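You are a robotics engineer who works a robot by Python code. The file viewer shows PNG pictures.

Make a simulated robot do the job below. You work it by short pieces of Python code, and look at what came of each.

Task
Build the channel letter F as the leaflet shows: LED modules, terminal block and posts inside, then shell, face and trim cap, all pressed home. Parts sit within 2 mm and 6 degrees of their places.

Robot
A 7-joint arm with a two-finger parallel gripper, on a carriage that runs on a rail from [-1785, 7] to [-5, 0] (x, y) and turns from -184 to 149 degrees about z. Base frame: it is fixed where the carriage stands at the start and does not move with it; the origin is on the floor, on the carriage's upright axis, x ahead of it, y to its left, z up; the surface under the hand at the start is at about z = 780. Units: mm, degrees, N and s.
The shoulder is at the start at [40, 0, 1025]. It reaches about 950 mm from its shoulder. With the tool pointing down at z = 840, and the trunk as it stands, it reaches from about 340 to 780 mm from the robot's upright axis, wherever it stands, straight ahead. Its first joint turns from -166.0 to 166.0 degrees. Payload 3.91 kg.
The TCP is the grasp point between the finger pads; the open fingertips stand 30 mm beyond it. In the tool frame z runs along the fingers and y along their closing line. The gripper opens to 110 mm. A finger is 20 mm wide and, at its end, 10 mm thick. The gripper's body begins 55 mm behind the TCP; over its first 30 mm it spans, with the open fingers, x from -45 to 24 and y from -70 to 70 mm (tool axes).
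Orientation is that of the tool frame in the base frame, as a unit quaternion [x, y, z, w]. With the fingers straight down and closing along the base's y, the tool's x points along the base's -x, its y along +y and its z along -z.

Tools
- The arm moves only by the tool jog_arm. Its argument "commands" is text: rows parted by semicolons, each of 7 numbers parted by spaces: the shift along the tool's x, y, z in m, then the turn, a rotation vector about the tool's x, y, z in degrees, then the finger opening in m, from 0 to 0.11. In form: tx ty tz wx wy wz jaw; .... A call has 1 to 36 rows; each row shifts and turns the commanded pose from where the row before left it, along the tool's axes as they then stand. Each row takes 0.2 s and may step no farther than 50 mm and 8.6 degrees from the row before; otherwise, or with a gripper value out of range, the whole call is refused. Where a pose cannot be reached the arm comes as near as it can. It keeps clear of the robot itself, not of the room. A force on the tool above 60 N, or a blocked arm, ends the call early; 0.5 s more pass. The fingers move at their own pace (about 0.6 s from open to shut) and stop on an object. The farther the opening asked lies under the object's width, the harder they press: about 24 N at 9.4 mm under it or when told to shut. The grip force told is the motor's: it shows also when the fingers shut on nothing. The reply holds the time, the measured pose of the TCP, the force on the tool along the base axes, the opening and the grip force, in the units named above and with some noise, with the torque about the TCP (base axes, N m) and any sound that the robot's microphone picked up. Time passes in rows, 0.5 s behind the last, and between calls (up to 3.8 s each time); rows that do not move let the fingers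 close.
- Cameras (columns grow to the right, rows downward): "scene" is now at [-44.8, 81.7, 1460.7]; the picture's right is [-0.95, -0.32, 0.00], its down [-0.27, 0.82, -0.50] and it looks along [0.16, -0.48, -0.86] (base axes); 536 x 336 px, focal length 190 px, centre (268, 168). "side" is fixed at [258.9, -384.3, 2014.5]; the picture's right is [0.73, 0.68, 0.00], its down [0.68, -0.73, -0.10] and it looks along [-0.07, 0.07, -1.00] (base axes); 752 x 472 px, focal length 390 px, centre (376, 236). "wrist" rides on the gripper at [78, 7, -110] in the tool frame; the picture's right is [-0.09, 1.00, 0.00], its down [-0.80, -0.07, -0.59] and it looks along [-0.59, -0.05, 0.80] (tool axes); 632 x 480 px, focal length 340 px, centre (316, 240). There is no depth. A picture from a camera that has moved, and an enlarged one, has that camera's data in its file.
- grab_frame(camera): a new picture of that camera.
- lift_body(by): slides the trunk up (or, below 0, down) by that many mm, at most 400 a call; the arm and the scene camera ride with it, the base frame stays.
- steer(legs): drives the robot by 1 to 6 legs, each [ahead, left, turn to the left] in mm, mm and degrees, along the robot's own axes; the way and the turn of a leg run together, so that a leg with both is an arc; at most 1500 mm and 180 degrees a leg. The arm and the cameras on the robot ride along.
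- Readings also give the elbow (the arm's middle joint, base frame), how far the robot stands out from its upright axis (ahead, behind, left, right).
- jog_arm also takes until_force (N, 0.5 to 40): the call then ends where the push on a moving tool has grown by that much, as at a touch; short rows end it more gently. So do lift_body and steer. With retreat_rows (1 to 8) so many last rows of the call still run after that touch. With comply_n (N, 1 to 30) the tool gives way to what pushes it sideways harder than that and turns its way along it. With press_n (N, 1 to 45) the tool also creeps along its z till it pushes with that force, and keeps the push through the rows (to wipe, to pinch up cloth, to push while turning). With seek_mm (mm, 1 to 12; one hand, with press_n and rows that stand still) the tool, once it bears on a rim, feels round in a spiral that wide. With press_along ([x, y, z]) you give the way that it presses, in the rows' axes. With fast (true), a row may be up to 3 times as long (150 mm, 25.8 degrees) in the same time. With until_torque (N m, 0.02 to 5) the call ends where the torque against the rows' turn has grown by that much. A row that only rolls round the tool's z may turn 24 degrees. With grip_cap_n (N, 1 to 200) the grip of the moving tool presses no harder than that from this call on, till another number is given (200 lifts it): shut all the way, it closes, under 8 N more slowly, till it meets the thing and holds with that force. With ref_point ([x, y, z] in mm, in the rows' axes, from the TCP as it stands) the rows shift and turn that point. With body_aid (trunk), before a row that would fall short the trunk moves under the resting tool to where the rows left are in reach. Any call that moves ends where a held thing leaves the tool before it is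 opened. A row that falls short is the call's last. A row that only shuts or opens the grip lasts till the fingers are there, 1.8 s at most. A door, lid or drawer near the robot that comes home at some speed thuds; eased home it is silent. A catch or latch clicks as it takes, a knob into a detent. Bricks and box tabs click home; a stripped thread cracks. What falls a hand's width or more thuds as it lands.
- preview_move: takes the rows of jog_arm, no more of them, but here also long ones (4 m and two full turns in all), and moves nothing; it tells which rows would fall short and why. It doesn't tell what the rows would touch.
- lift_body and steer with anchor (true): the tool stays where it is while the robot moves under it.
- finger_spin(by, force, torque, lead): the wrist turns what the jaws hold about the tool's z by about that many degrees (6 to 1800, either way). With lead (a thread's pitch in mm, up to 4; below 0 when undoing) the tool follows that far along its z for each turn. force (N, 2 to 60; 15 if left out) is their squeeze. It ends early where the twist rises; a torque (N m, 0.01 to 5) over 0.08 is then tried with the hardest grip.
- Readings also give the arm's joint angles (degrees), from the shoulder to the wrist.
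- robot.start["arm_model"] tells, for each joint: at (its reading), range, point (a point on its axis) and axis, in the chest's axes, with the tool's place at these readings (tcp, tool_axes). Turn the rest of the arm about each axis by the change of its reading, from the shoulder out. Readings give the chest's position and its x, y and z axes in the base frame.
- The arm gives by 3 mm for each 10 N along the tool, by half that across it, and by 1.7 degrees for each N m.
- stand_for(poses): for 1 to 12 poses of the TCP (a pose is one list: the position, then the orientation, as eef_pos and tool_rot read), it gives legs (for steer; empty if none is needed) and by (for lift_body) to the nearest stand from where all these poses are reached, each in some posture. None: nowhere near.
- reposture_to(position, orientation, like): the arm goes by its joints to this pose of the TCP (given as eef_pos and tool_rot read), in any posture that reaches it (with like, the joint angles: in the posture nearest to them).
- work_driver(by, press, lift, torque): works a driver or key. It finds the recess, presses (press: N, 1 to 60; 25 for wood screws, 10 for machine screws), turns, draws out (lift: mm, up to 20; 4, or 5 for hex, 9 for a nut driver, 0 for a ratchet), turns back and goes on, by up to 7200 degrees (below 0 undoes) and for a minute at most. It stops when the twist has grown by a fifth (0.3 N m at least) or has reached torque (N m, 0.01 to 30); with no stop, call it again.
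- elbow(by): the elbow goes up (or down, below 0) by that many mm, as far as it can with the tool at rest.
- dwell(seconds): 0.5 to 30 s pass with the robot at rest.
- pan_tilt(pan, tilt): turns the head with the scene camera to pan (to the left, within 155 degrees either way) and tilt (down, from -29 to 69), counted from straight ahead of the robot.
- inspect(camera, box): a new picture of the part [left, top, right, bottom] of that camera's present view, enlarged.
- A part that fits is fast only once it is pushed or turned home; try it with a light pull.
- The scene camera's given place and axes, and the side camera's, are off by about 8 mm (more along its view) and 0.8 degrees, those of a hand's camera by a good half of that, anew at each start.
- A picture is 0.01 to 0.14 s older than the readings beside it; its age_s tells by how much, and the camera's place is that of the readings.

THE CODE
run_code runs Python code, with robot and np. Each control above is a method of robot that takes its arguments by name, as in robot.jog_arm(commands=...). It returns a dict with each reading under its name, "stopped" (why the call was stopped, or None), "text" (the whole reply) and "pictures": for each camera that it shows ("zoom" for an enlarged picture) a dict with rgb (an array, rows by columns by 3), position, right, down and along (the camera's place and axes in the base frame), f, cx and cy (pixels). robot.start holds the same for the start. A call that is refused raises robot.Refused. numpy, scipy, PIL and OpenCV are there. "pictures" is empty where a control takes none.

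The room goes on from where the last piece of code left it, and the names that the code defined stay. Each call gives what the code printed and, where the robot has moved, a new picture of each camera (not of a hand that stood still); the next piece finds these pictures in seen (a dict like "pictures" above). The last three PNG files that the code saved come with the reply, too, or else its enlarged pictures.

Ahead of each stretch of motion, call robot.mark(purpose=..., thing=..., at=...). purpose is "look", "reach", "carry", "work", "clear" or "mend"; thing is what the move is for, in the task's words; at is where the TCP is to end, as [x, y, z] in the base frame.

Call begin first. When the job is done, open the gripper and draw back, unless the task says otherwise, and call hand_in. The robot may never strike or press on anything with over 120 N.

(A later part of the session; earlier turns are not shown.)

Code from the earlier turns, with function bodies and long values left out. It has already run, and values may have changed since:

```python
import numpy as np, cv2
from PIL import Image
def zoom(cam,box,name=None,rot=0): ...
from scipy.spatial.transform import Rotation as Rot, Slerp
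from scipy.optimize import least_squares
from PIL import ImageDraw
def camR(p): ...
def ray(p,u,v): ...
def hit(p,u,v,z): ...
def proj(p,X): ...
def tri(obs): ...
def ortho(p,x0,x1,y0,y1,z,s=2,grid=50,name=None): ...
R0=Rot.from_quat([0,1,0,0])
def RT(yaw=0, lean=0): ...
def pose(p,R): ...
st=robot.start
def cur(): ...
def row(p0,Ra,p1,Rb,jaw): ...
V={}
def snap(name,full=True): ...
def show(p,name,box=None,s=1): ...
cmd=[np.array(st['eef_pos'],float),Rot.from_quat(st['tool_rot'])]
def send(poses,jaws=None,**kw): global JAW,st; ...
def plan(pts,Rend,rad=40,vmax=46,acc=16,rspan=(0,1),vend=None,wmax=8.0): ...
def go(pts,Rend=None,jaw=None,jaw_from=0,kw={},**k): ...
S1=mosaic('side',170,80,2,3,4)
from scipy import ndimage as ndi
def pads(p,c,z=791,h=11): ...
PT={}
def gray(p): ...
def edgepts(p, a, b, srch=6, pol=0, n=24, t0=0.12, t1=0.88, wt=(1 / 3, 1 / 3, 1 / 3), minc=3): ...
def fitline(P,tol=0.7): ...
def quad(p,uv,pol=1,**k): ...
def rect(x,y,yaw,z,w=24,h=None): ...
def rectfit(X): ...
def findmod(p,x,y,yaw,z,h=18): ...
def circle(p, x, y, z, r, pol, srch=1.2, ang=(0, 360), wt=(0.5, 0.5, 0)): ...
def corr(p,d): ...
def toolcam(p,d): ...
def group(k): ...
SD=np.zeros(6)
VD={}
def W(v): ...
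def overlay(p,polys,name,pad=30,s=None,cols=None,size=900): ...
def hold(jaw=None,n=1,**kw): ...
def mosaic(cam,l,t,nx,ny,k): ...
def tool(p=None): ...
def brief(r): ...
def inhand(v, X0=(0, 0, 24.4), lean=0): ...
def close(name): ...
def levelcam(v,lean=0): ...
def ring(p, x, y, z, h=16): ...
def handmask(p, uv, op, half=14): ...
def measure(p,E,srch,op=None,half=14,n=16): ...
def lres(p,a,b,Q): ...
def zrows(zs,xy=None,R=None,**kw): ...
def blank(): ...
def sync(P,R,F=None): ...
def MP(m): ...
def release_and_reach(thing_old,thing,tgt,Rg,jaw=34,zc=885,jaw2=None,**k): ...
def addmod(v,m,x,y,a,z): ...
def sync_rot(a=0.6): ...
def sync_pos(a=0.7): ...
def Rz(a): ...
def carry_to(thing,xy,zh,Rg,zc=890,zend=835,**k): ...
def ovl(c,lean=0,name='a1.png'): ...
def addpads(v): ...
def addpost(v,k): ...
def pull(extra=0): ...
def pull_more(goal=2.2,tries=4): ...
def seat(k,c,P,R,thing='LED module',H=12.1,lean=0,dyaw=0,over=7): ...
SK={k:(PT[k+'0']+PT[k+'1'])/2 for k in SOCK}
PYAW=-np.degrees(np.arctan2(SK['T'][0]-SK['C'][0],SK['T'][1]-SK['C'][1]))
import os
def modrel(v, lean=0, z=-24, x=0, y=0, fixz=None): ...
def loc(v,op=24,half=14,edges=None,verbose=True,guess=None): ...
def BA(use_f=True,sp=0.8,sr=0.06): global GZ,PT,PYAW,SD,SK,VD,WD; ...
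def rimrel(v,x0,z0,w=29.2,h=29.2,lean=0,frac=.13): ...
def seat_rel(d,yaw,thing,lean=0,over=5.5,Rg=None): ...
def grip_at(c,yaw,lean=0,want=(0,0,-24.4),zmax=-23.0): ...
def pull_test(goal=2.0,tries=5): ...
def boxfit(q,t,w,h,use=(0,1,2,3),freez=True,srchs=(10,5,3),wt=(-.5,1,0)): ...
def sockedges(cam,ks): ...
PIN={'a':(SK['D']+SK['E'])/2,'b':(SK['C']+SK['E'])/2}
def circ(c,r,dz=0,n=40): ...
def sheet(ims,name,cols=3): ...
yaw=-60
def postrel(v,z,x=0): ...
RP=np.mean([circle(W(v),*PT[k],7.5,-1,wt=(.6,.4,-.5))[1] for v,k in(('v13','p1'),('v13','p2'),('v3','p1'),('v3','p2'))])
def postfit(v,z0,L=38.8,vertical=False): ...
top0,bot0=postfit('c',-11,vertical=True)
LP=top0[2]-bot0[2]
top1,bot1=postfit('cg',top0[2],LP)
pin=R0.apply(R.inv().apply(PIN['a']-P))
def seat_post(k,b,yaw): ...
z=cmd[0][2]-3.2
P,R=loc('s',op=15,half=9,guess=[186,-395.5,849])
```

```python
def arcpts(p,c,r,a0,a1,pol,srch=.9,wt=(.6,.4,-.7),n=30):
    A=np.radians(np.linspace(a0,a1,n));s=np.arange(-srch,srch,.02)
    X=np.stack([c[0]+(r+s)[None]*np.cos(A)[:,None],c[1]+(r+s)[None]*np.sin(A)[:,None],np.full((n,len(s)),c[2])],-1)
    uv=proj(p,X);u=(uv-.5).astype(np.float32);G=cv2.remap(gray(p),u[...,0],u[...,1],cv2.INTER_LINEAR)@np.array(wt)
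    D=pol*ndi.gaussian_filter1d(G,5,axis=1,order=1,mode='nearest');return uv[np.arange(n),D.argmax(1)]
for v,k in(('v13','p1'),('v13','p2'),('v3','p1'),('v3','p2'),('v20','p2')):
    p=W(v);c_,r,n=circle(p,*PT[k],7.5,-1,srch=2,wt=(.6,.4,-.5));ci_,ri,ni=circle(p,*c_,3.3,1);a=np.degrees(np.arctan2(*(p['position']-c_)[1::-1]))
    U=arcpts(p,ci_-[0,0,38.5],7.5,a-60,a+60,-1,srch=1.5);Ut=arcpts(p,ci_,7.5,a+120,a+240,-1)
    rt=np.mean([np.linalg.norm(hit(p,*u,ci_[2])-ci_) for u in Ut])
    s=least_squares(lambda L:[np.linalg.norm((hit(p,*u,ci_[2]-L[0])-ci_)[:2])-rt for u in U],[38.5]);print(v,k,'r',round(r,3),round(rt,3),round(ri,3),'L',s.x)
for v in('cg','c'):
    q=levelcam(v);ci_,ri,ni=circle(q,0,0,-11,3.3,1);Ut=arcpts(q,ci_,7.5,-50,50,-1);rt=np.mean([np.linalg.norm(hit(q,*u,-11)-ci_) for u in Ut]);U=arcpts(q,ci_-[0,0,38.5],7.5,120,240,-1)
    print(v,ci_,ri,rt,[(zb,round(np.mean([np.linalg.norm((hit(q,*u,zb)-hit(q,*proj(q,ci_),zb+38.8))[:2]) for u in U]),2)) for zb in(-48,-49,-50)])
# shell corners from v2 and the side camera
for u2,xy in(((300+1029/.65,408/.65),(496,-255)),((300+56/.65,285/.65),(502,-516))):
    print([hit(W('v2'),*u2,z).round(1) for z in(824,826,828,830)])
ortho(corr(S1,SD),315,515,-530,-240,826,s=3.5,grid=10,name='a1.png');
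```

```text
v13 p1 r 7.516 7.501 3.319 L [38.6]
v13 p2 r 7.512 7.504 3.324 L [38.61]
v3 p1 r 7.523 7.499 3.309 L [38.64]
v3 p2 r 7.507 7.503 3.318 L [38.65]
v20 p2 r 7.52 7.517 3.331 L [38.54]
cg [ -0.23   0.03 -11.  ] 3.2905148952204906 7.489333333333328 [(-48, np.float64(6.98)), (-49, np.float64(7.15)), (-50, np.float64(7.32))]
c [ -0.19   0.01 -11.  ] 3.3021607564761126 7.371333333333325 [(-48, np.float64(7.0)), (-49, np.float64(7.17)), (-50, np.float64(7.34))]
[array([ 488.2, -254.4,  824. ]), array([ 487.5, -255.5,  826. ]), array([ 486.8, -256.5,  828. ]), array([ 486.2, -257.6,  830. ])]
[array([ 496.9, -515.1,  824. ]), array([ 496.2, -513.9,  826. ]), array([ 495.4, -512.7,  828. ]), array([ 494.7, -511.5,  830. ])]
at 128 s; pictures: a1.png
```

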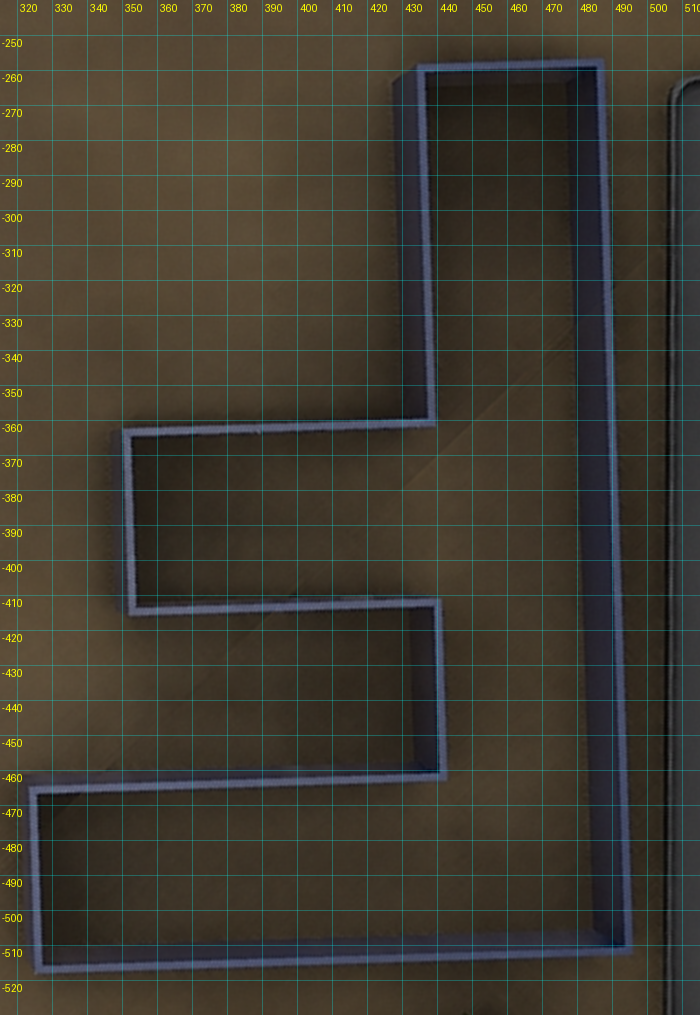

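```python
sync(P,R);z=849.0
zrows([z-1,z-5,z-9,z-12,z-12,z-12],[185.9,-395.45],RT(yaw))
snap('s');P,R=loc('s',op=15,half=9,guess=[186,-395.5,849]);close('c');show(V['c'],'a1.png');print(circle(levelcam('c'),0,0,-11,3.3,1))
```

```text
t 129.2 pos [186.5, -396.1, 847.3] cam [ 186.33 -396.62  846.6 ] d [ 0.43 -1.17  9.6 ] drot [-0.46 -0.38  0.03] F [-0.6, 3.0, 25.7] T [0.05, -0.01, -0.02] open 13.2 gf 23.8 stop None
    ['mean force: [-0.39, 3.06, 25.9]']
loc [ 186.13 -395.93  846.37] minus cmd [ 0.23 -0.48  9.37] drot [-0.48 -0.36  0.03] edges AABDEEFFTT pads 0 med res 0.09 inl 1.00 d [ 0.19 -0.73 -0.24 -0.01 -0.03 -0.01]
(array([  1.46,  -0.16, -11.  ]), np.float64(3.3457684372848773), np.int64(54))
at 129 s; pictures: scene, wrist, side, a1.png
```

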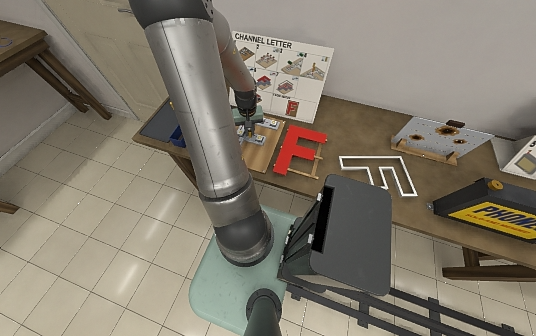

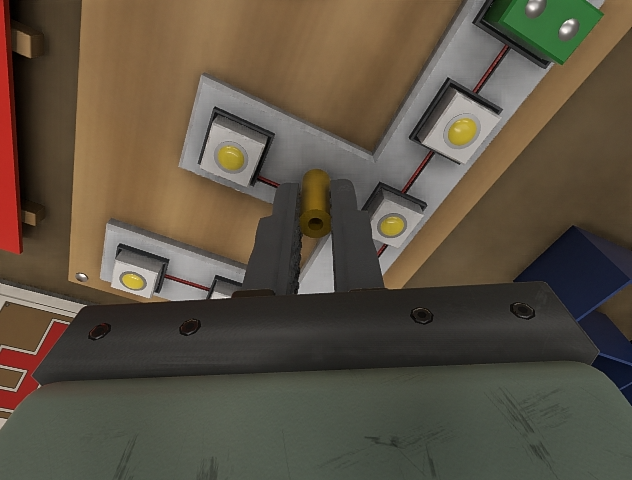

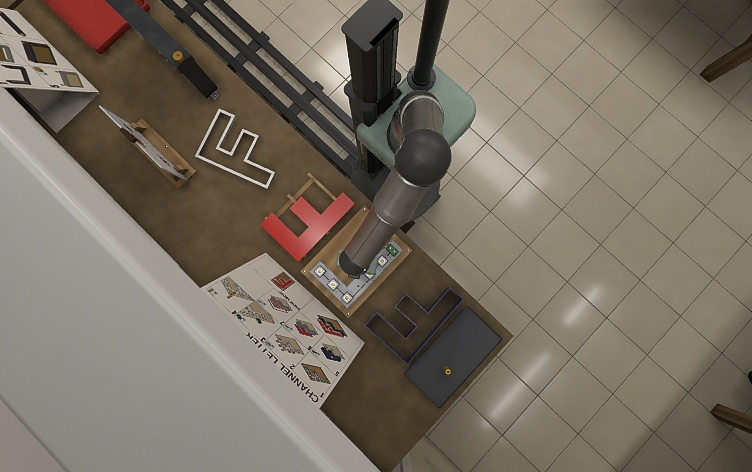

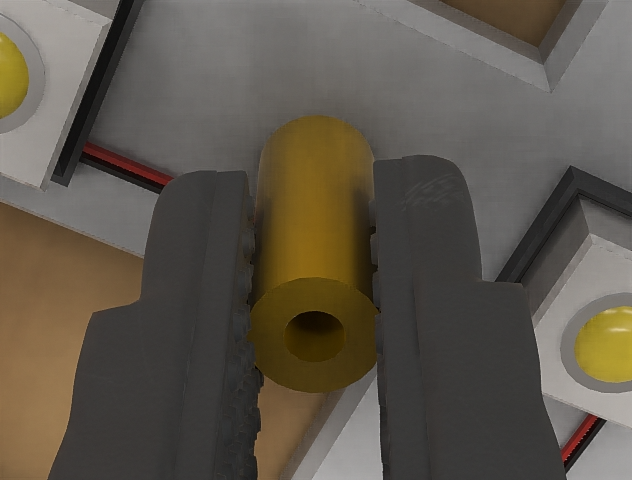

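```python
robot.mark(purpose='clear',thing='post',at=[186,-395.5,900])
xy=cmd[0][:2].copy();Rg=cmd[1];z=cmd[0][2]
send([(np.r_[xy,z+5],Rg),(np.r_[xy,z+8],Rg),(np.r_[xy,z+8],Rg)],[0,0,28])
snap('s');P,R=loc('s',op=28,half=9,guess=[186,-395.5,845.5]);close('c');show(V['c'],'a1.png')
p=W('s');print(circle(p,*PIN['a'][:2],837.8,3.3,1),circle(p,*PIN['a'][:2],837.8,7.5,-1,wt=(.6,.4,-.5)),PIN['a'])
```

```text
t 130.1 pos [185.1, -395.3, 844.4] cam [ 186.61 -396.02  844.58] d [ 0.71 -0.57 -0.42] drot [-0.08 -0.14 -0.01] F [-0.3, -0.5, 0.6] T [0.01, 0.01, 0.0] open 28.2 gf 0.1 stop None
loc [ 186.14 -395.08  844.56] minus cmd [ 0.24  0.37 -0.44] drot [-0.09 -0.12  0.01] edges AADEFFTT pads 0 med res 0.07 inl 1.00 d [-0.01 -0.85 -0.6   0.   -0.01 -0.03]
(array([ 186.08, -395.65,  837.8 ]), np.float64(3.314426247580418), np.int64(60)) (array([ 186.05, -395.63,  837.8 ]), np.float64(7.481960813824632), np.int64(47)) [ 186.02 -395.65  799.34]
at 130 s; pictures: scene, wrist, side, a1.png
```

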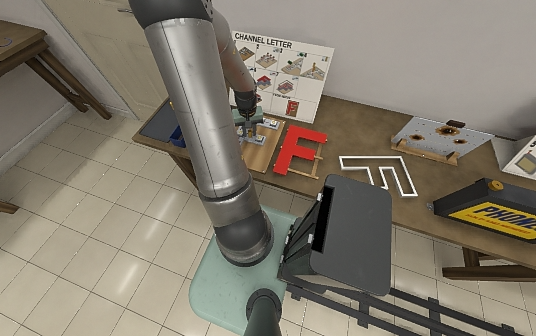

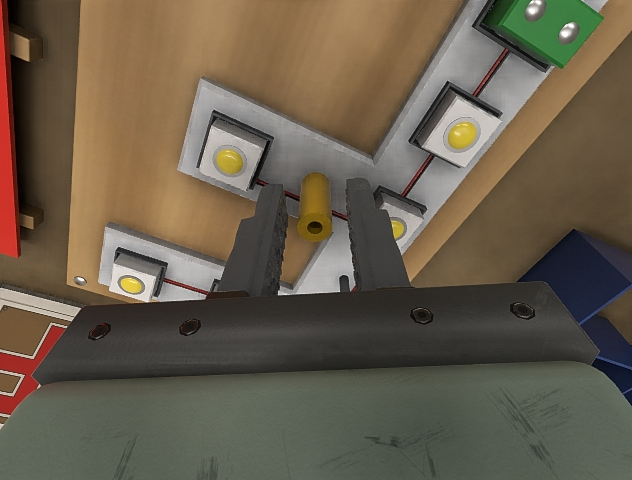

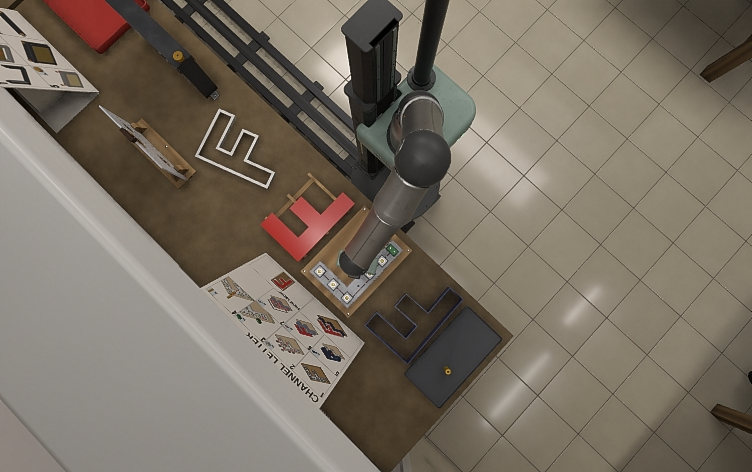

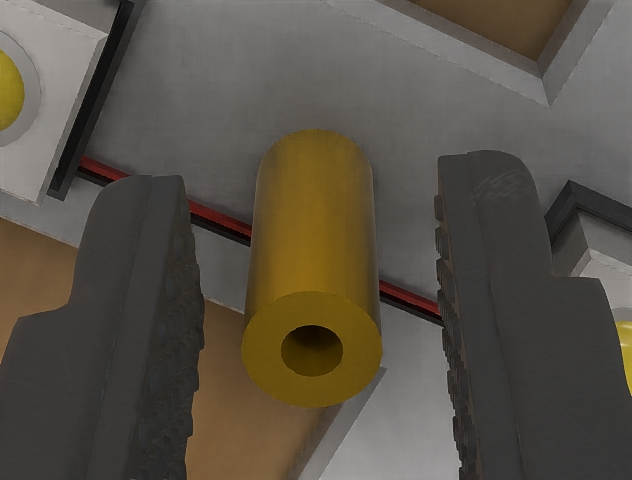

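```python
V['v26']=V['s'];VD['v26']=VD['s']
sync(P,R)
t=np.array([PT['p2'][0],PT['p2'][1],858]);robot.mark(purpose='reach',thing='post',at=[float(t[0]),float(t[1]),832])
go([[cmd[0][0],cmd[0][1],905],[t[0],t[1],895],t],RT(yaw),rad=32,acc=14)
snap('v27');close('c');c,_=postrel('c',-36.6);top0,bot0=postfit('c',c[2],vertical=True)
overlay(levelcam('c'),[circ(c,7.5),circ(c,7.5,-38.6)],'a1.png',size=500,pad=60);
```

```text
t 133.3 pos [596.5, -447.1, 857.7] cam [ 597.86 -447.06  857.69] d [-0.13 -1.35 -0.31] drot [-0.09 -0.14 -0.04] F [-1.0, -0.1, -0.2] T [-0.02, 0.03, 0.01] open 28.2 gf 0.0 stop None
post [ -1.04   0.92 -36.6 ] 3.323 60 [ -1.07   0.92 -36.6 ] 7.512 50 -> [ -1.05   0.92 -36.63]
post top [ -0.97   0.91 -36.6 ] bottom [ -0.97   0.91 -75.75] bias -0.58 res 0.25
at 133 s; pictures: scene, wrist, side, a1.png
```

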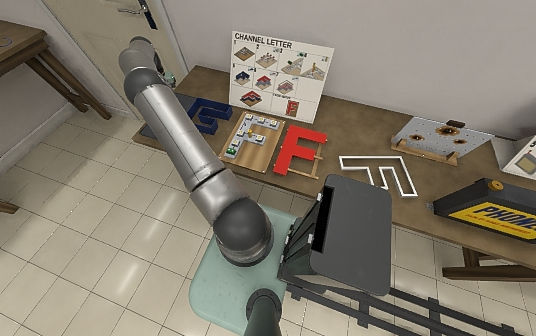

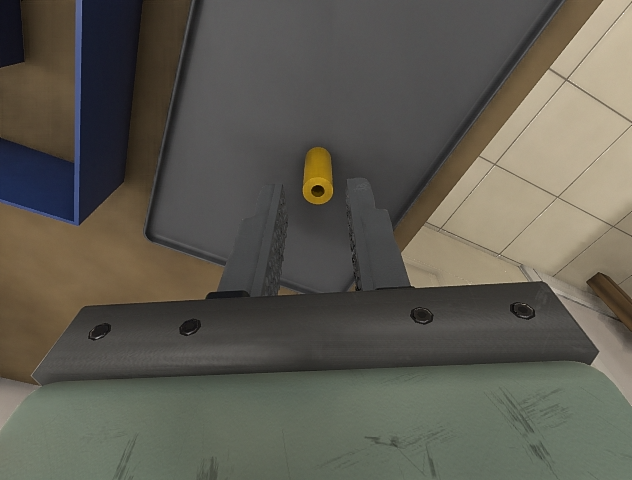

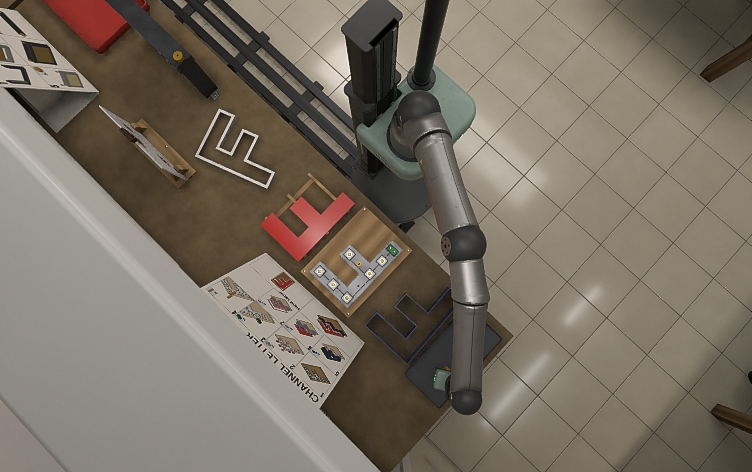

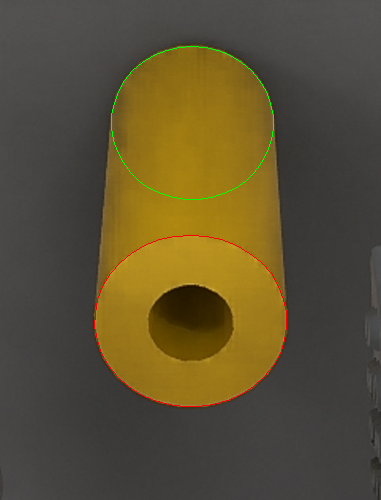

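```python
sync_rot(.8);sync_pos();p=cmd[0].copy();d=Rz(yaw).apply(c-[0,0,-11]);Rg=RT(yaw)
send([(p+d*[.8,.8,.2],Rg),(p+d*[1,1,.55],Rg),(p+d*[1,1,.87],Rg),(p+d,Rg)],[28,24,24,24])
close('c');q=levelcam('c');c1,r1,_=circle(q,0,0,-11,3.3,1,srch=2);c2,r2,n2=circle(q,*c1,7.5,-1,srch=.6,wt=(.6,.4,-.5));o=q['position'];top0=o+(c2-o)*RP/r2;print(top0,n2)
assert np.abs(top0[:2]).max()<2.5
hold(0);assert 11<st['opening']<17
carry_to('post',PIN['b'],871,RT(yaw),zc=902,zend=849)
snap('v28');P,R=loc('v28',op=15,half=9,guess=cmd[0]);close('c')
pin=R0.apply(R.inv().apply(PIN['b']-P));print(pin);q=levelcam('c');top=circle(q,top0[0],0,top0[2],3.3,1)[0];print(top)
U=arcpts(q,top-[0,0,38.6],7.5,130,230,-1);X=np.array([hit(q,*u,top[2]-38.6) for u in U]);bot=np.r_[least_squares(lambda a:np.hypot(*(X[:,:2]-a).T)-7.5,top[:2],loss='cauchy',f_scale=.1).x,top[2]-38.6];print(bot)
overlay(q,[circ(top,7.5),circ(bot,7.5),circ(pin,3),circ(pin,1.3,15.5)],'a1.png',size=600,pad=60);
```

```text
t 134.6 pos [597.9, -445.9, 834.4] cam [ 598.19 -446.45  832.56] d [ 0.5  -1.15  0.4 ] drot [-0.13 -0.16  0.11] F [-0.5, -0.1, -0.2] T [-0.03, -0.03, 0.0] open 23.7 gf 0.0 stop None
[  0.48   0.15 -11.42] 51
t 135.1 pos [597.9, -445.9, 834.3] cam [ 598.19 -446.45  832.46] d [ 0.5  -1.16  0.3 ] drot [-0.13 -0.16  0.11] F [0.0, 0.3, 0.1] T [0.0, -0.01, 0.0] open 13.3 gf 24.2 stop None
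    ['mean force: [0.15, -0.16, -0.11]']
t 138.1 pos [228.9, -447.3, 871.6] cam [ 230.43 -447.37  870.53] d [ 0.67 -0.47 -0.47] drot [-0.02 -0.17  0.05] F [-0.6, -0.1, -0.2] T [0.04, -0.03, -0.03] open 13.3 gf 24.2 stop None
loc [ 229.23 -446.79  871.51] minus cmd [-0.53  0.11  0.51] drot [-0.02 -0.14 -0.  ] edges AABBDEE pads 0 med res 0.14 inl 1.00 d [-0.74 -0.23 -1.41  0.01 -0.05  0.03]
[  0.25   0.26 -72.17]
[  0.8   -0.05 -11.42]
[  0.57  -0.04 -50.02]
at 138 s; pictures: scene, wrist, side, a1.png
```

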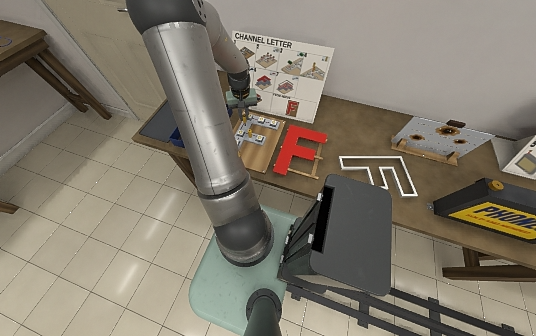

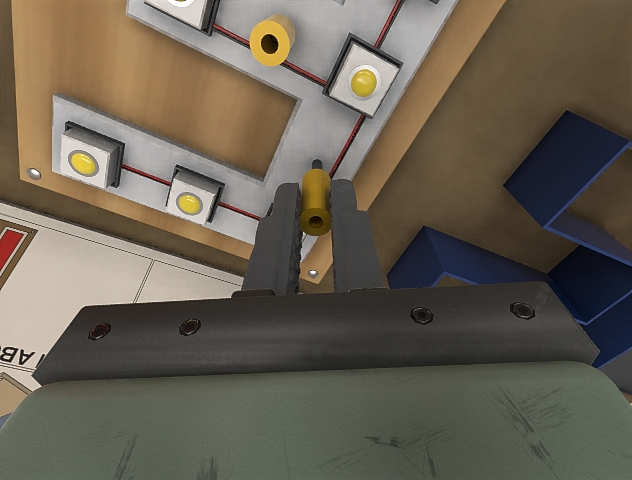

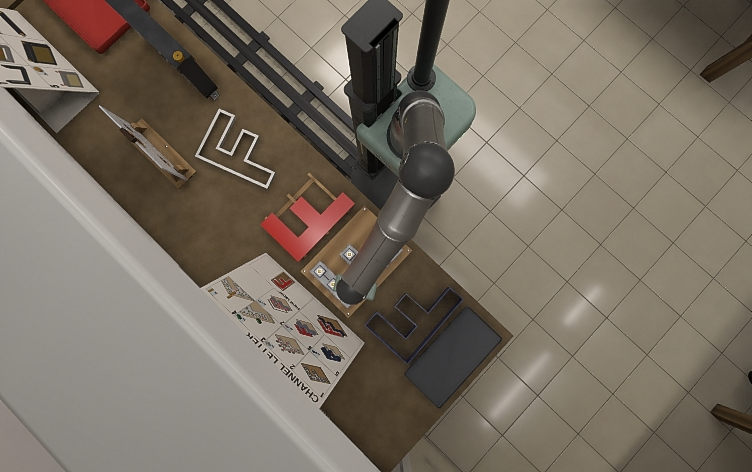

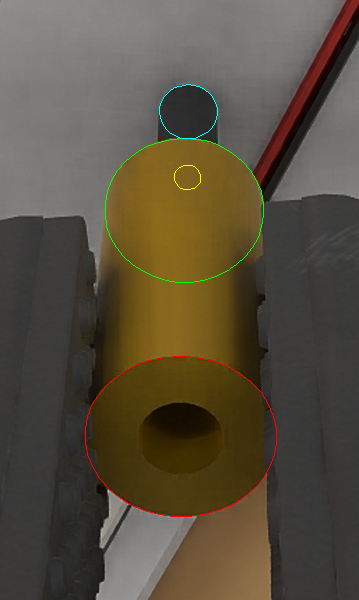

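```python
sync(P,R);t=PIN['b']-Rz(yaw).apply(bot);z=t[2];robot.mark(purpose='work',thing='post',at=[float(a) for a in t]);print(t)
zrows([z+19,z+15.5,z+12,z+8,z+4,z+.5,z-3.5,z-6.8,z-6.8,z-6.8],t[:2],RT(yaw),until_force=26)
snap('v29');P,R=loc('v29',op=15,half=9,guess=t);print('off',P-t)
ims=[]
for v in('v1','v25'):
    ortho(W(v),80,265,-530,-262,799.2,s=3.6,grid=10,name='t.png');ims.append(Image.open('t.png').copy())
os.remove('t.png');sheet(ims,'a1.png',2)
show(V['v26'],'a2.png',box=(330,250,1300,1200))
```

```text
[ 229.51 -446.39  849.36]
t 140.3 pos [229.0, -446.8, 849.3] cam [ 230.39 -447.62  849.37] d [ 0.88 -1.23  6.82] drot [-0.15 -0.15  0.04] F [0.1, 2.1, 13.5] T [0.06, 0.0, -0.01] open 13.3 gf 24.4 stop None
    ['mean force: [-0.03, 1.71, 14.11]']
loc [ 229.78 -446.24  848.72] minus cmd [0.27 0.14 6.16] drot [-0.11 -0.16 -0.02] edges AABBDEE pads 0 med res 0.11 inl 1.00 d [ 0.08 -1.52 -0.37  0.03 -0.02  0.06]
off [ 0.27  0.14 -0.64]
at 140 s; pictures: scene, wrist, side, a1.png, a2.png
```

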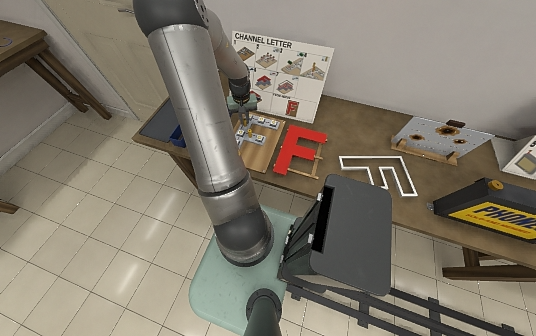

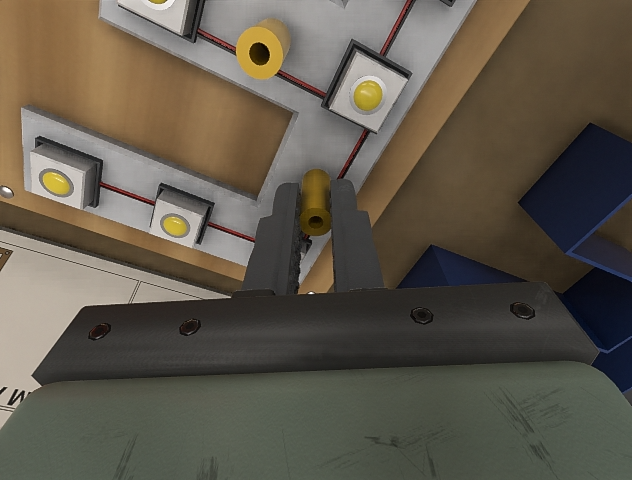

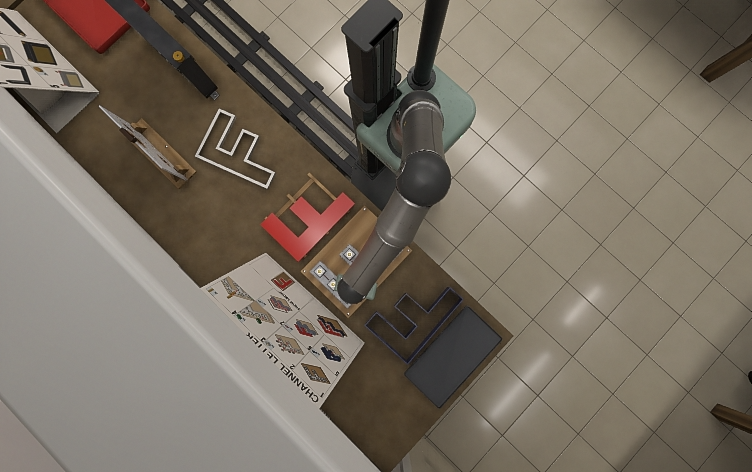

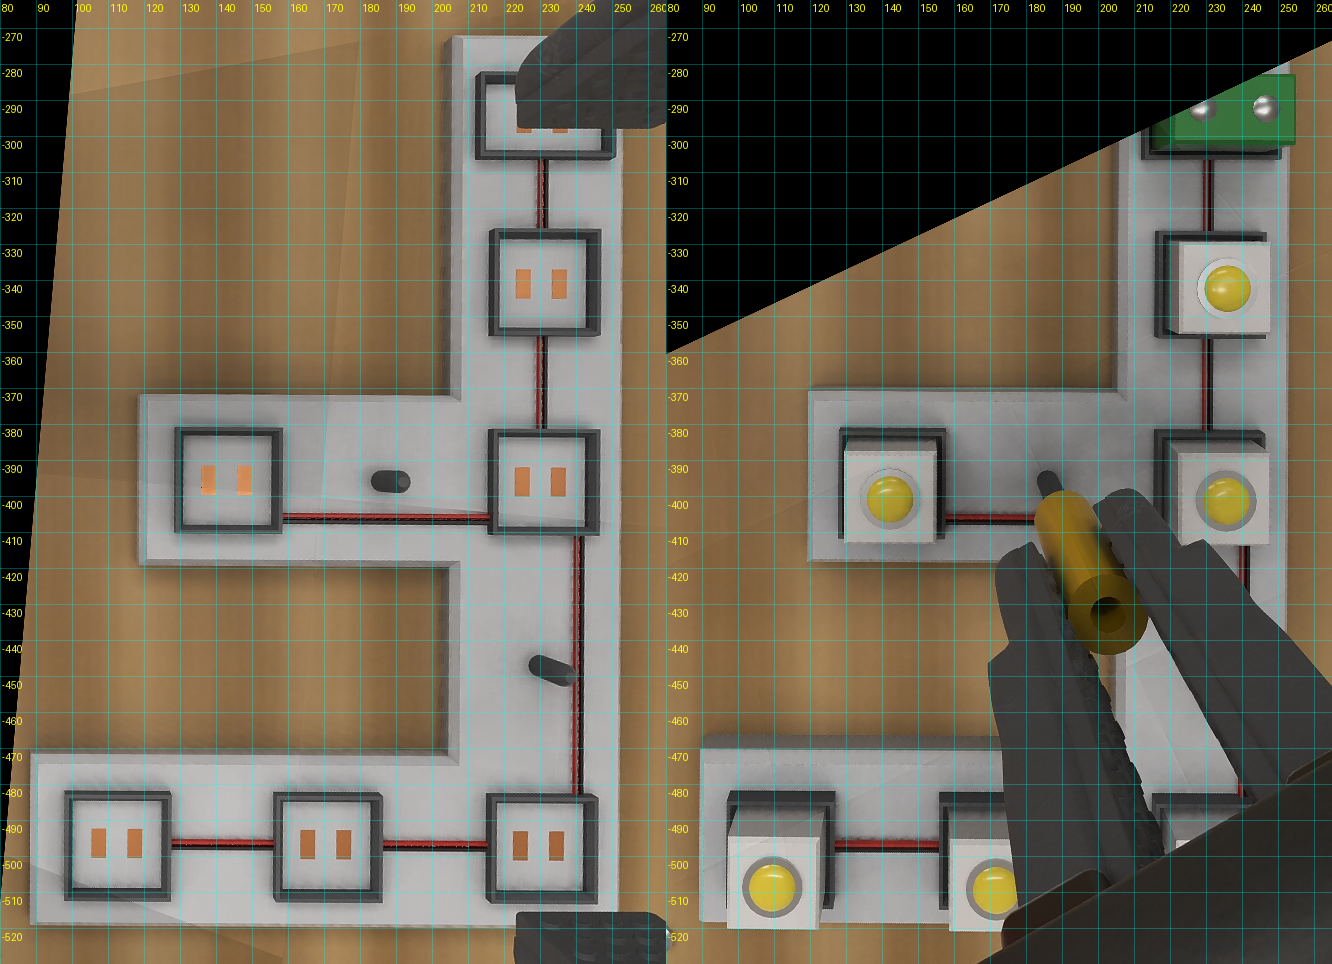

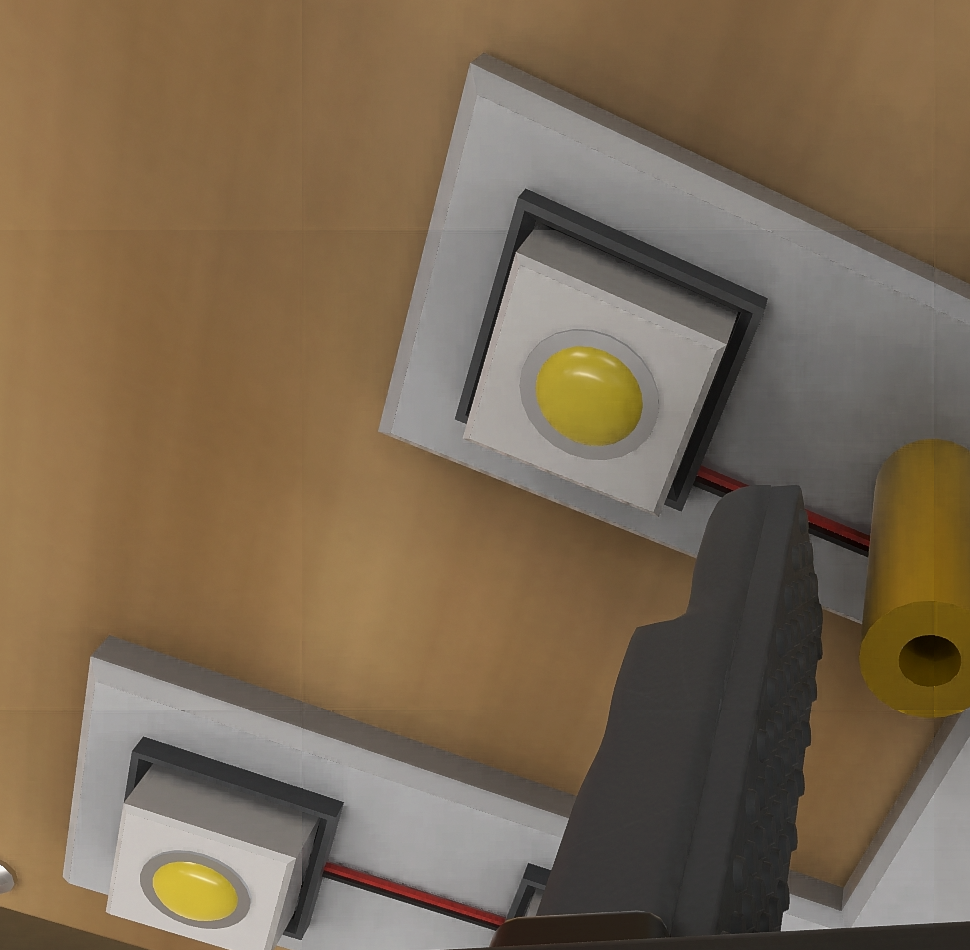

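```python
FP=np.array([(24,-24),(24,226),(-24,226),(-24,125),(-111,125),(-111,77),(-24,77),(-24,24),(-141,24),(-141,-24)],float)
FD=np.roll(FP,-1,0)-FP;FLn=np.linalg.norm(FD,axis=1);FN=np.c_[FD[:,1],-FD[:,0]]/FLn[:,None]
def Fpoly(o=0,z=0): return np.c_[FP+o*(FN+np.roll(FN,1,0)),np.full(10,z)]
def Fw(t,X):
    R=Rot.from_euler('xyz',[t[4],t[5],t[3]] if len(t)>4 else [0,0,t[3]],degrees=True);return R.apply(X)+np.array(t[:3])
print('wall centroid',((FP+FD/2)*FLn[:,None]).sum(0)/FLn.sum())
cr=FP[:,0]*np.roll(FP[:,1],-1)-np.roll(FP[:,0],-1)*FP[:,1];print('area centroid',((FP+np.roll(FP,-1,0))*cr[:,None]).sum(0)/3/cr.sum())
def segs(o,z,step=25,ids=range(10),trim=2):
    Pq=Fpoly(o,z);out=[]
    for i in ids:
        a,b=Pq[i],Pq[(i+1)%10];L=np.linalg.norm(b-a);d=(b-a)/L;a,b=a+d*trim,b-d*trim;n=max(1,int(round(L/step)))
        for j in range(n): out.append((a+(b-a)*j/n,a+(b-a)*(j+1)/n,i))
    return out
def fmeas(p,t,S,srch,pol,wt=(1/3,1/3,1/3),mask=None,minc=2):
    # pol=+1: brighter on the letter's inner side of the line
    M=[];H,W_=p['rgb'].shape[:2]
    for a,b,i in S:
        A,B,C=Fw(t,np.array([a,b,(a+b)/2-np.r_[FN[i],0]]))
        if min((A-p['position'])@p['along'],(B-p['position'])@p['along'])<30: continue
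        ua,ub,uc=proj(p,np.array([A,B,C]));d=ub-ua;sg=np.sign(np.array([d[1],-d[0]])@(uc-ua))
        if not(0<uc[0]<W_ and 0<uc[1]<H): continue
        Q=edgepts(p,ua,ub,srch=srch,pol=pol*sg,n=10,t0=.05,t1=.95,wt=wt,minc=minc)
        if len(Q) and mask is not None: Q=Q[mask(Q)]
        if len(Q)>=5:
            Q=fitline(Q,.6)[1]
            if len(Q)>=5: M.append((a,b,Q,i))
    return M
def ffit(p,t,specs,srchs=(12,6,3),sig=(5,5,3,2),mask=None,verbose=True):
    t0=np.array(t,float);t=t0.copy()
    for srch in srchs:
        M=sum([fmeas(p,t,S(t) if callable(S) else S,srch,pol,wt,mask) for S,pol,wt in specs],[]);sc=max(.7,srch/4)
        AB=np.array([[a,b] for a,b,Q,i in M for _ in Q]);QQ=np.concatenate([Q for a,b,Q,i in M])
        def raw(t):
            U=proj(p,Fw(t,AB.reshape(-1,3))).reshape(-1,2,2);d=U[:,1]-U[:,0];d/=np.linalg.norm(d,axis=1)[:,None];e=QQ-U[:,0];return e[:,0]*d[:,1]-e[:,1]*d[:,0]
        def f(t):
            r=raw(t);return np.r_[(t-t0)/sig,np.sign(r)*sc*np.sqrt(np.log1p((r/sc)**2))]
        t=least_squares(f,t).x
    r=raw(t)
    if verbose: print('fit',t,'n',len(r),'med %.2f inl %.2f'%(np.median(np.abs(r)),(np.abs(r)<1).mean()),'edges',sorted({m[3] for m in M}))
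    return t,M
def offsets(p,t,M):
    out={}
    for a,b,Q,i in M:
        A=Fw(t,a);n=Rz(t[3]).apply(np.r_[FN[i],0]);o=round(float((a[:2]-FP[i])@FN[i]),1)
        out.setdefault((o,round(float(a[2]),1),i),[]).extend([(hit(p,*u,A[2])-A)@n for u in Q])
    print({k:round(float(np.median(v)),2) for k,v in sorted(out.items())})
SC=corr(S1,SD);BL=(0,.3,.7)
shellspec=[(segs(2.5,0),1,BL),(segs(.5,0),-1,BL)]
tS,M=ffit(SC,[467.5,-486,829,1.9],shellspec,(4,3,2),sig=(5,5,.1,2));offsets(SC,tS,M)
p=W('v2');t2,M=ffit(p,tS,shellspec,(6,3));offsets(p,t2,M)
TP=np.array([*SK['C'][:2],799.2,PYAW])
for v in('v1','v12','v25'):
    p=W(v);M=fmeas(p,TP,segs(-2,0),5,0,mask=lambda Q:handmask(p,Q,V[v]['open'],14 if v!='v1' else 0));offsets(p,TP,M)
    M=fmeas(p,TP,segs(0,-5),12,1,wt=(-1,0,1),mask=lambda Q:handmask(p,Q,V[v]['open'],14 if v!='v1' else 0))
    o={}
    for a,b,Q,i in M:
        A=Fw(TP,a);n=Rz(PYAW).apply(np.r_[FN[i],0]);o.setdefault(i,[]).append(((p['position']-A)@n/(p['position'][2]-A[2]),np.median([(hit(p,*u,A[2])-A)@n for u in Q])))
    print({i:np.median(x,0).round(2).tolist() for i,x in o.items()})
blank()
```

```text
wall centroid [-40.68  77.46]
area centroid [-34.2   74.97]
fit [ 467.64 -486.5   829.07    1.84] n 800 med 0.26 inl 1.00 edges [0, 1, 2, 3, 4, 5, 6, 7, 8, 9]
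{(0.5, 0.0, 0): -0.02, (0.5, 0.0, 1): 0.03, (0.5, 0.0, 2): -0.04, (0.5, 0.0, 3): -0.05, (0.5, 0.0, 4): 0.0, (0.5, 0.0, 5): -0.16, (0.5, 0.0, 6): -0.04, (0.5, 0.0, 7): -0.05, (0.5, 0.0, 8): 0.05, (0.5, 0.0, 9): -0.01, (2.5, 0.0, 0): 0.28, (2.5, 0.0, 1): 0.34, (2.5, 0.0, 2): 0.26, (2.5, 0.0, 3): 0.29, (2.5, 0.0, 4): 0.31, (2.5, 0.0, 5): 0.23, (2.5, 0.0, 6): 0.26, (2.5, 0.0, 7): 0.22, (2.5, 0.0, 8): 0.34, (2.5, 0.0, 9): 0.29}
fit [ 467.61 -486.29  829.41    1.84] n 434 med 0.41 inl 0.93 edges [0, 1, 2, 3, 5, 6, 7, 9]
{(0.5, 0.0, 0): 0.02, (0.5, 0.0, 1): -0.19, (0.5, 0.0, 2): 0.02, (0.5, 0.0, 3): 0.01, (0.5, 0.0, 5): 0.06, (0.5, 0.0, 6): 0.05, (0.5, 0.0, 7): 0.16, (0.5, 0.0, 9): -0.09, (2.5, 0.0, 0): 0.08, (2.5, 0.0, 1): -0.07, (2.5, 0.0, 2): 0.07, (2.5, 0.0, 3): 0.06, (2.5, 0.0, 5): 0.12, (2.5, 0.0, 6): 0.11, (2.5, 0.0, 9): -0.03}
{(-2.0, 0.0, 0): 0.49, (-2.0, 0.0, 1): 0.93, (-2.0, 0.0, 2): 0.01, (-2.0, 0.0, 3): 0.01, (-2.0, 0.0, 4): 0.01, (-2.0, 0.0, 5): -0.02, (-2.0, 0.0, 6): -0.02, (-2.0, 0.0, 7): -0.0, (-2.0, 0.0, 8): 0.03, (-2.0, 0.0, 9): 0.87}
{0: [-0.59, 1.51], 1: [-0.43, 1.15], 2: [0.43, 1.32], 3: [-0.07, 0.28], 4: [0.12, -0.22], 5: [-0.1, 0.28], 6: [0.43, 1.3], 7: [0.29, 0.92], 8: [0.01, 0.09], 9: [-0.46, 1.23]}
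{(-2.0, 0.0, 0): 0.46, (-2.0, 0.0, 1): 0.33, (-2.0, 0.0, 2): -0.02, (-2.0, 0.0, 3): 0.03, (-2.0, 0.0, 5): -0.02, (-2.0, 0.0, 6): -0.01, (-2.0, 0.0, 7): -0.01, (-2.0, 0.0, 9): 0.05}
{0: [-0.64, 1.67], 1: [-0.71, 1.57], 2: [0.34, 1.03], 3: [-0.09, 0.31], 5: [-0.2, 0.53], 6: [0.34, 1.04], 7: [0.53, -1.21], 9: [-0.82, 1.92]}
{(-2.0, 0.0, 0): 0.68, (-2.0, 0.0, 2): 0.0, (-2.0, 0.0, 3): -0.02, (-2.0, 0.0, 4): 0.07, (-2.0, 0.0, 5): 0.69, (-2.0, 0.0, 6): 0.02, (-2.0, 0.0, 7): -0.01, (-2.0, 0.0, 8): 0.04, (-2.0, 0.0, 9): -0.01}
{0: [-0.53, 1.43], 2: [0.28, 0.88], 3: [0.25, 0.83], 4: [-0.17, 0.55], 5: [-0.5, 1.3], 7: [0.78, 2.31], 8: [-0.33, 0.94], 9: [-1.03, 3.01]}
at 140 s; pictures: a1.png
```

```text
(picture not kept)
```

```python
robot.mark(purpose='clear',thing='post',at=[229.6,-446.4,900])
xy=cmd[0][:2].copy();Rg=cmd[1];z=cmd[0][2]
send([(np.r_[xy,z+4.5],Rg),(np.r_[xy,z+4.5],Rg)],[0,28])
snap('v30');P,R=loc('v30',op=28,half=9,guess=[229.7,-446.3,848]);p=W('v30')
for k in 'ab': print(k,circle(p,*PIN[k][:2],837.8,3.3,1),PIN[k])
sync(P,R)
tS=np.array([467.62,-486.4,829.2,1.84]);GS=np.array([-43,101,0.]);g=Fw(tS,GS);yaw=tS[3]
robot.mark(purpose='reach',thing='shell',at=[float(g[0]),float(g[1]),831])
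go([[cmd[0][0],cmd[0][1],902],[g[0],g[1],895],[g[0],g[1],852]],RT(yaw),jaw=68,jaw_from=3,rad=30,acc=14,rspan=(.1,.8))
snap('v31');q=levelcam('v31');gray(q)
shellspec=[(segs(2.58,0),0,BL),(segs(.52,0),0,BL)]
hm=lambda v,op:(lambda Q:handmask(V[v],Q,op,0))
def fsearch(q,t0,spec,mask,rng=1.5,**k):
    best=None
    for dx in(-rng,0,rng):
        for dy in(-rng,0,rng):
            t=np.array(t0,float);t[:2]+=[dx,dy];t,M=ffit(q,t,spec,(8,5,3),mask=mask,verbose=False,**k)
            sc=sum((np.abs(lres(q,*Fw(t,np.array([a,b])),Q))<1).sum() for a,b,Q,i in M)
            if best is None or sc>best[0]: best=(sc,t)
    return ffit(q,best[1],spec,(3,),mask=mask,**k)
th,M=fsearch(q,[43,-101,-22.8,0],shellspec,hm('v31',68))
def draw(p,polys,name,s=.5,box=None,cols=('red','lime','cyan','yellow','magenta')):
    I=Image.fromarray(p['rgb']);box=box or (0,0,*I.size);I=I.crop(box);I=I.resize((int(I.size[0]*s),int(I.size[1]*s)),Image.LANCZOS);d=ImageDraw.Draw(I)
    for n,X in enumerate(polys):
        for a,b in zip(X,np.roll(X,-1,0)):
            T=np.linspace(0,1,max(2,int(np.linalg.norm(b-a)/2)));Y=a+T[:,None]*(b-a);Y=Y[(Y-p['position'])@p['along']>20];U=(proj(p,Y)-box[:2])*s
            for j in range(0,len(U)-1,2): d.line([tuple(U[j]),tuple(U[j+1])],fill=cols[n%len(cols)])
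    I.save(name)
draw(q,[Fw(th,Fpoly(2.58)),Fw(th,Fpoly(.52,-50))],'a1.png')
```

```text
t 141.0 pos [230.3, -446.6, 847.7] cam [ 230.67 -447.56  846.41] d [ 1.16 -1.17 -0.65] drot [-0.15  0.13 -0.02] F [0.2, -0.8, -0.6] T [0.02, 0.0, -0.01] open 28.2 gf 0.1 stop None
loc [ 229.72 -445.93  847.52] minus cmd [0.21 0.45 0.46] drot [-0.12  0.16 -0.02] edges AABBCDEE pads 0 med res 0.15 inl 1.00 d [-0.16 -0.75 -2.    0.04 -0.01 -0.01]
a (array([ 186.09, -395.63,  837.8 ]), np.float64(3.3214677150540672), np.int64(60)) [ 186.02 -395.65  799.34]
b (array([ 230.05, -446.69,  837.8 ]), np.float64(3.3233585957517833), np.int64(60)) [ 229.76 -446.9   799.34]
t 144.2 pos [420.7, -387.0, 852.2] cam [ 421.64 -388.03  852.01] d [ 0.24 -1.19  0.01] drot [-0.03  0.06 -0.14] F [-0.3, 1.0, -0.1] T [-0.02, -0.01, 0.06] open 68.4 gf 0.1 stop None
fit [ 43.57 -99.98 -22.91   0.16] n 390 med 0.25 inl 0.67 edges [1, 2, 3, 4, 5, 7, 9]
at 144 s; pictures: scene, wrist, side, a1.png
```

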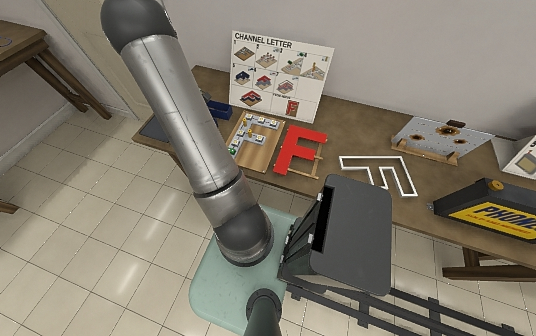

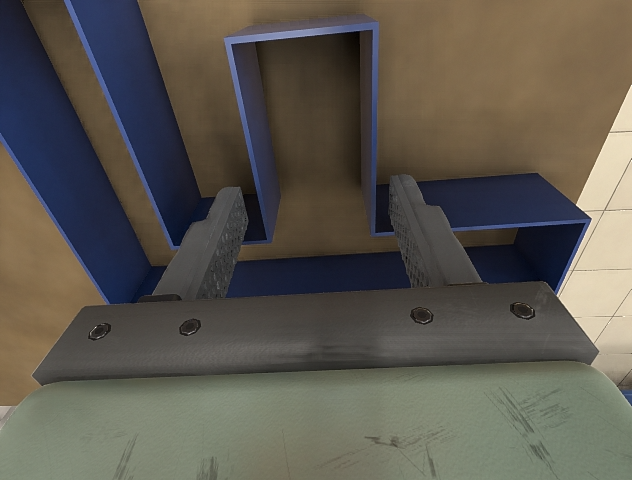

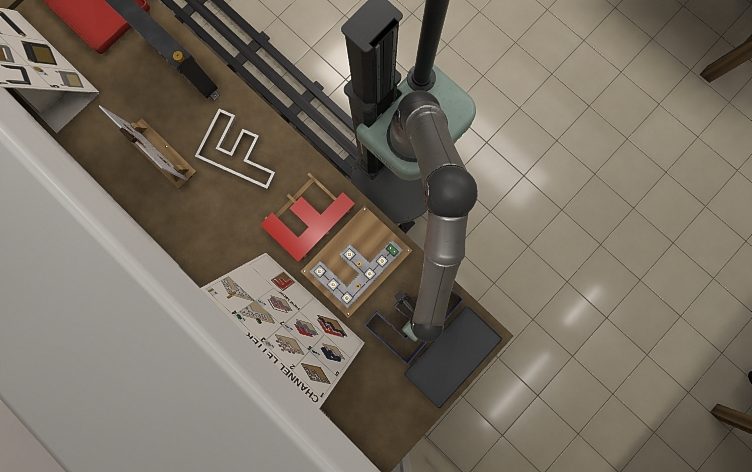

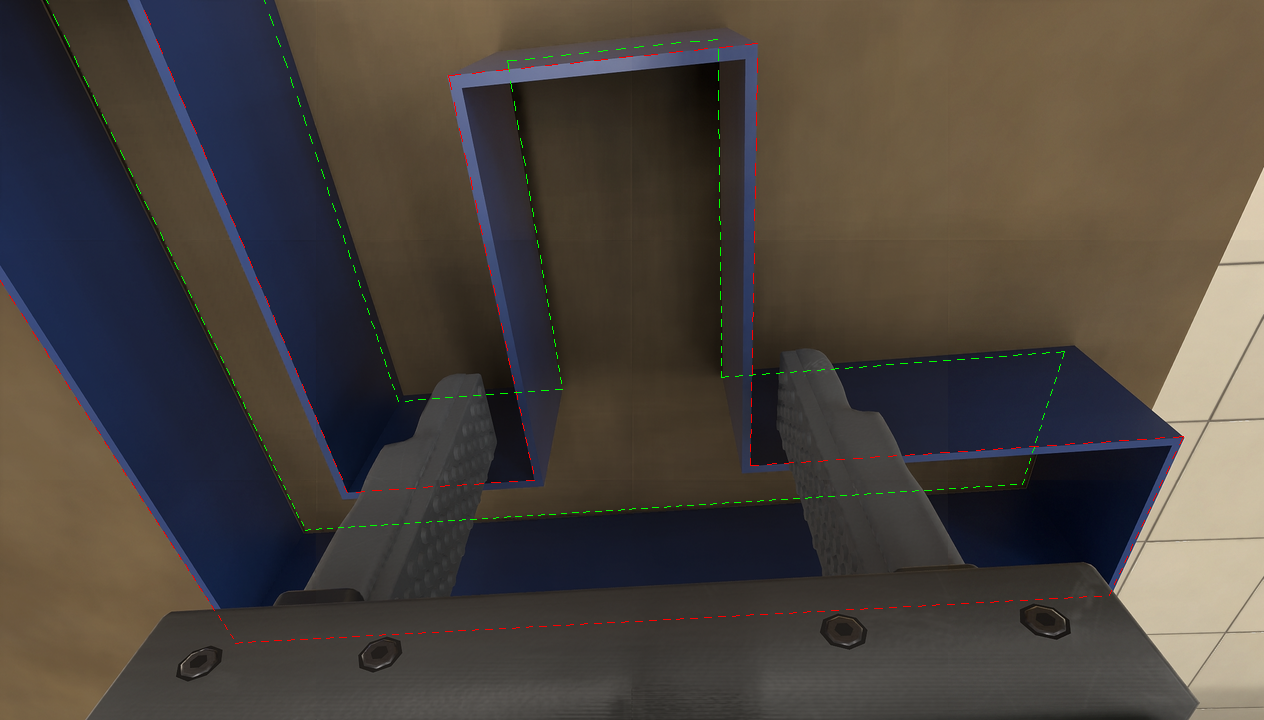

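```python
BL=(-.2,0,1);shellspec=[(segs(2.58,0),1,BL),(segs(.52,0),-1,BL)]
th,M=fsearch(q,th,shellspec,hm('v31',68),rng=.5)
sync_rot(.8);sync_pos();p=cmd[0].copy();d=Rz(yaw).apply(Fw(th,GS)+[0,0,2]);Rg=Rz(th[3])*cmd[1];Rg=RT(np.degrees((Rg*R0.inv()).as_euler('xyz')[2]))
send([(p+d*[.8,.8,.25],Rg),(p+d*[1,1,.65],Rg),(p+d*[1,1,.92],Rg),(p+d,Rg)],[68,62,62,62])
hold(0);assert 49<st['opening']<55
snap('v32');th0,M=fsearch(levelcam('v32'),[43,-101,-2,0,0,0],shellspec,hm('v32',53),sig=(5,5,3,2,1,1))
g=Fw(TP,GS)
carry_to('shell',g,868,RT(PYAW),zc=908,zend=843,rad=22,vmax=36,acc=10)
snap('v33');q=levelcam('v33');gray(q);th,M=fsearch(q,th0,shellspec,hm('v33',53),sig=(5,5,3,2,1,1))
draw(q,[Fw(th,Fpoly(2.58)),Fw(th,Fpoly(2.58,-50))],'a1.png')
```

```text
fit [ 43.57 -99.97 -22.89   0.16] n 390 med 0.26 inl 0.72 edges [1, 2, 3, 4, 5, 7, 9]
t 145.4 pos [421.9, -385.6, 831.8] cam [ 421.68 -385.8   831.21] d [0.17 0.59 0.03] drot [-0.    0.06  0.4 ] F [1.2, 0.0, 0.3] T [-0.02, 0.0, 0.02] open 62.1 gf 0.0 stop None
t 146.3 pos [421.9, -385.3, 831.7] cam [ 421.59 -385.59  831.12] d [ 0.08  0.8  -0.06] drot [0.   0.06 0.4 ] F [-0.6, 0.1, -0.2] T [-0.24, 0.02, 0.0] open 52.7 gf 24.0 stop None
    ['mean force: [-0.23, 0.06, 0.26]']
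fit [  42.23 -101.22   -1.97   -0.3     0.11   -0.1 ] n 289 med 0.15 inl 0.90 edges [1, 2, 3, 4, 5, 7, 9]
t 149.3 pos [187.5, -396.2, 868.0] cam [ 186.16 -395.72  867.95] d [-0.88 -0.03 -0.05] drot [0.1  0.18 0.3 ] F [0.0, -0.4, -1.4] T [0.04, 0.0, 0.03] open 52.7 gf 24.0 stop None
fit [  42.37 -101.17   -1.9    -0.22    0.15   -0.2 ] n 268 med 0.32 inl 0.92 edges [1, 2, 3, 4, 5, 7, 9]
at 149 s; pictures: scene, wrist, side, a1.png
```

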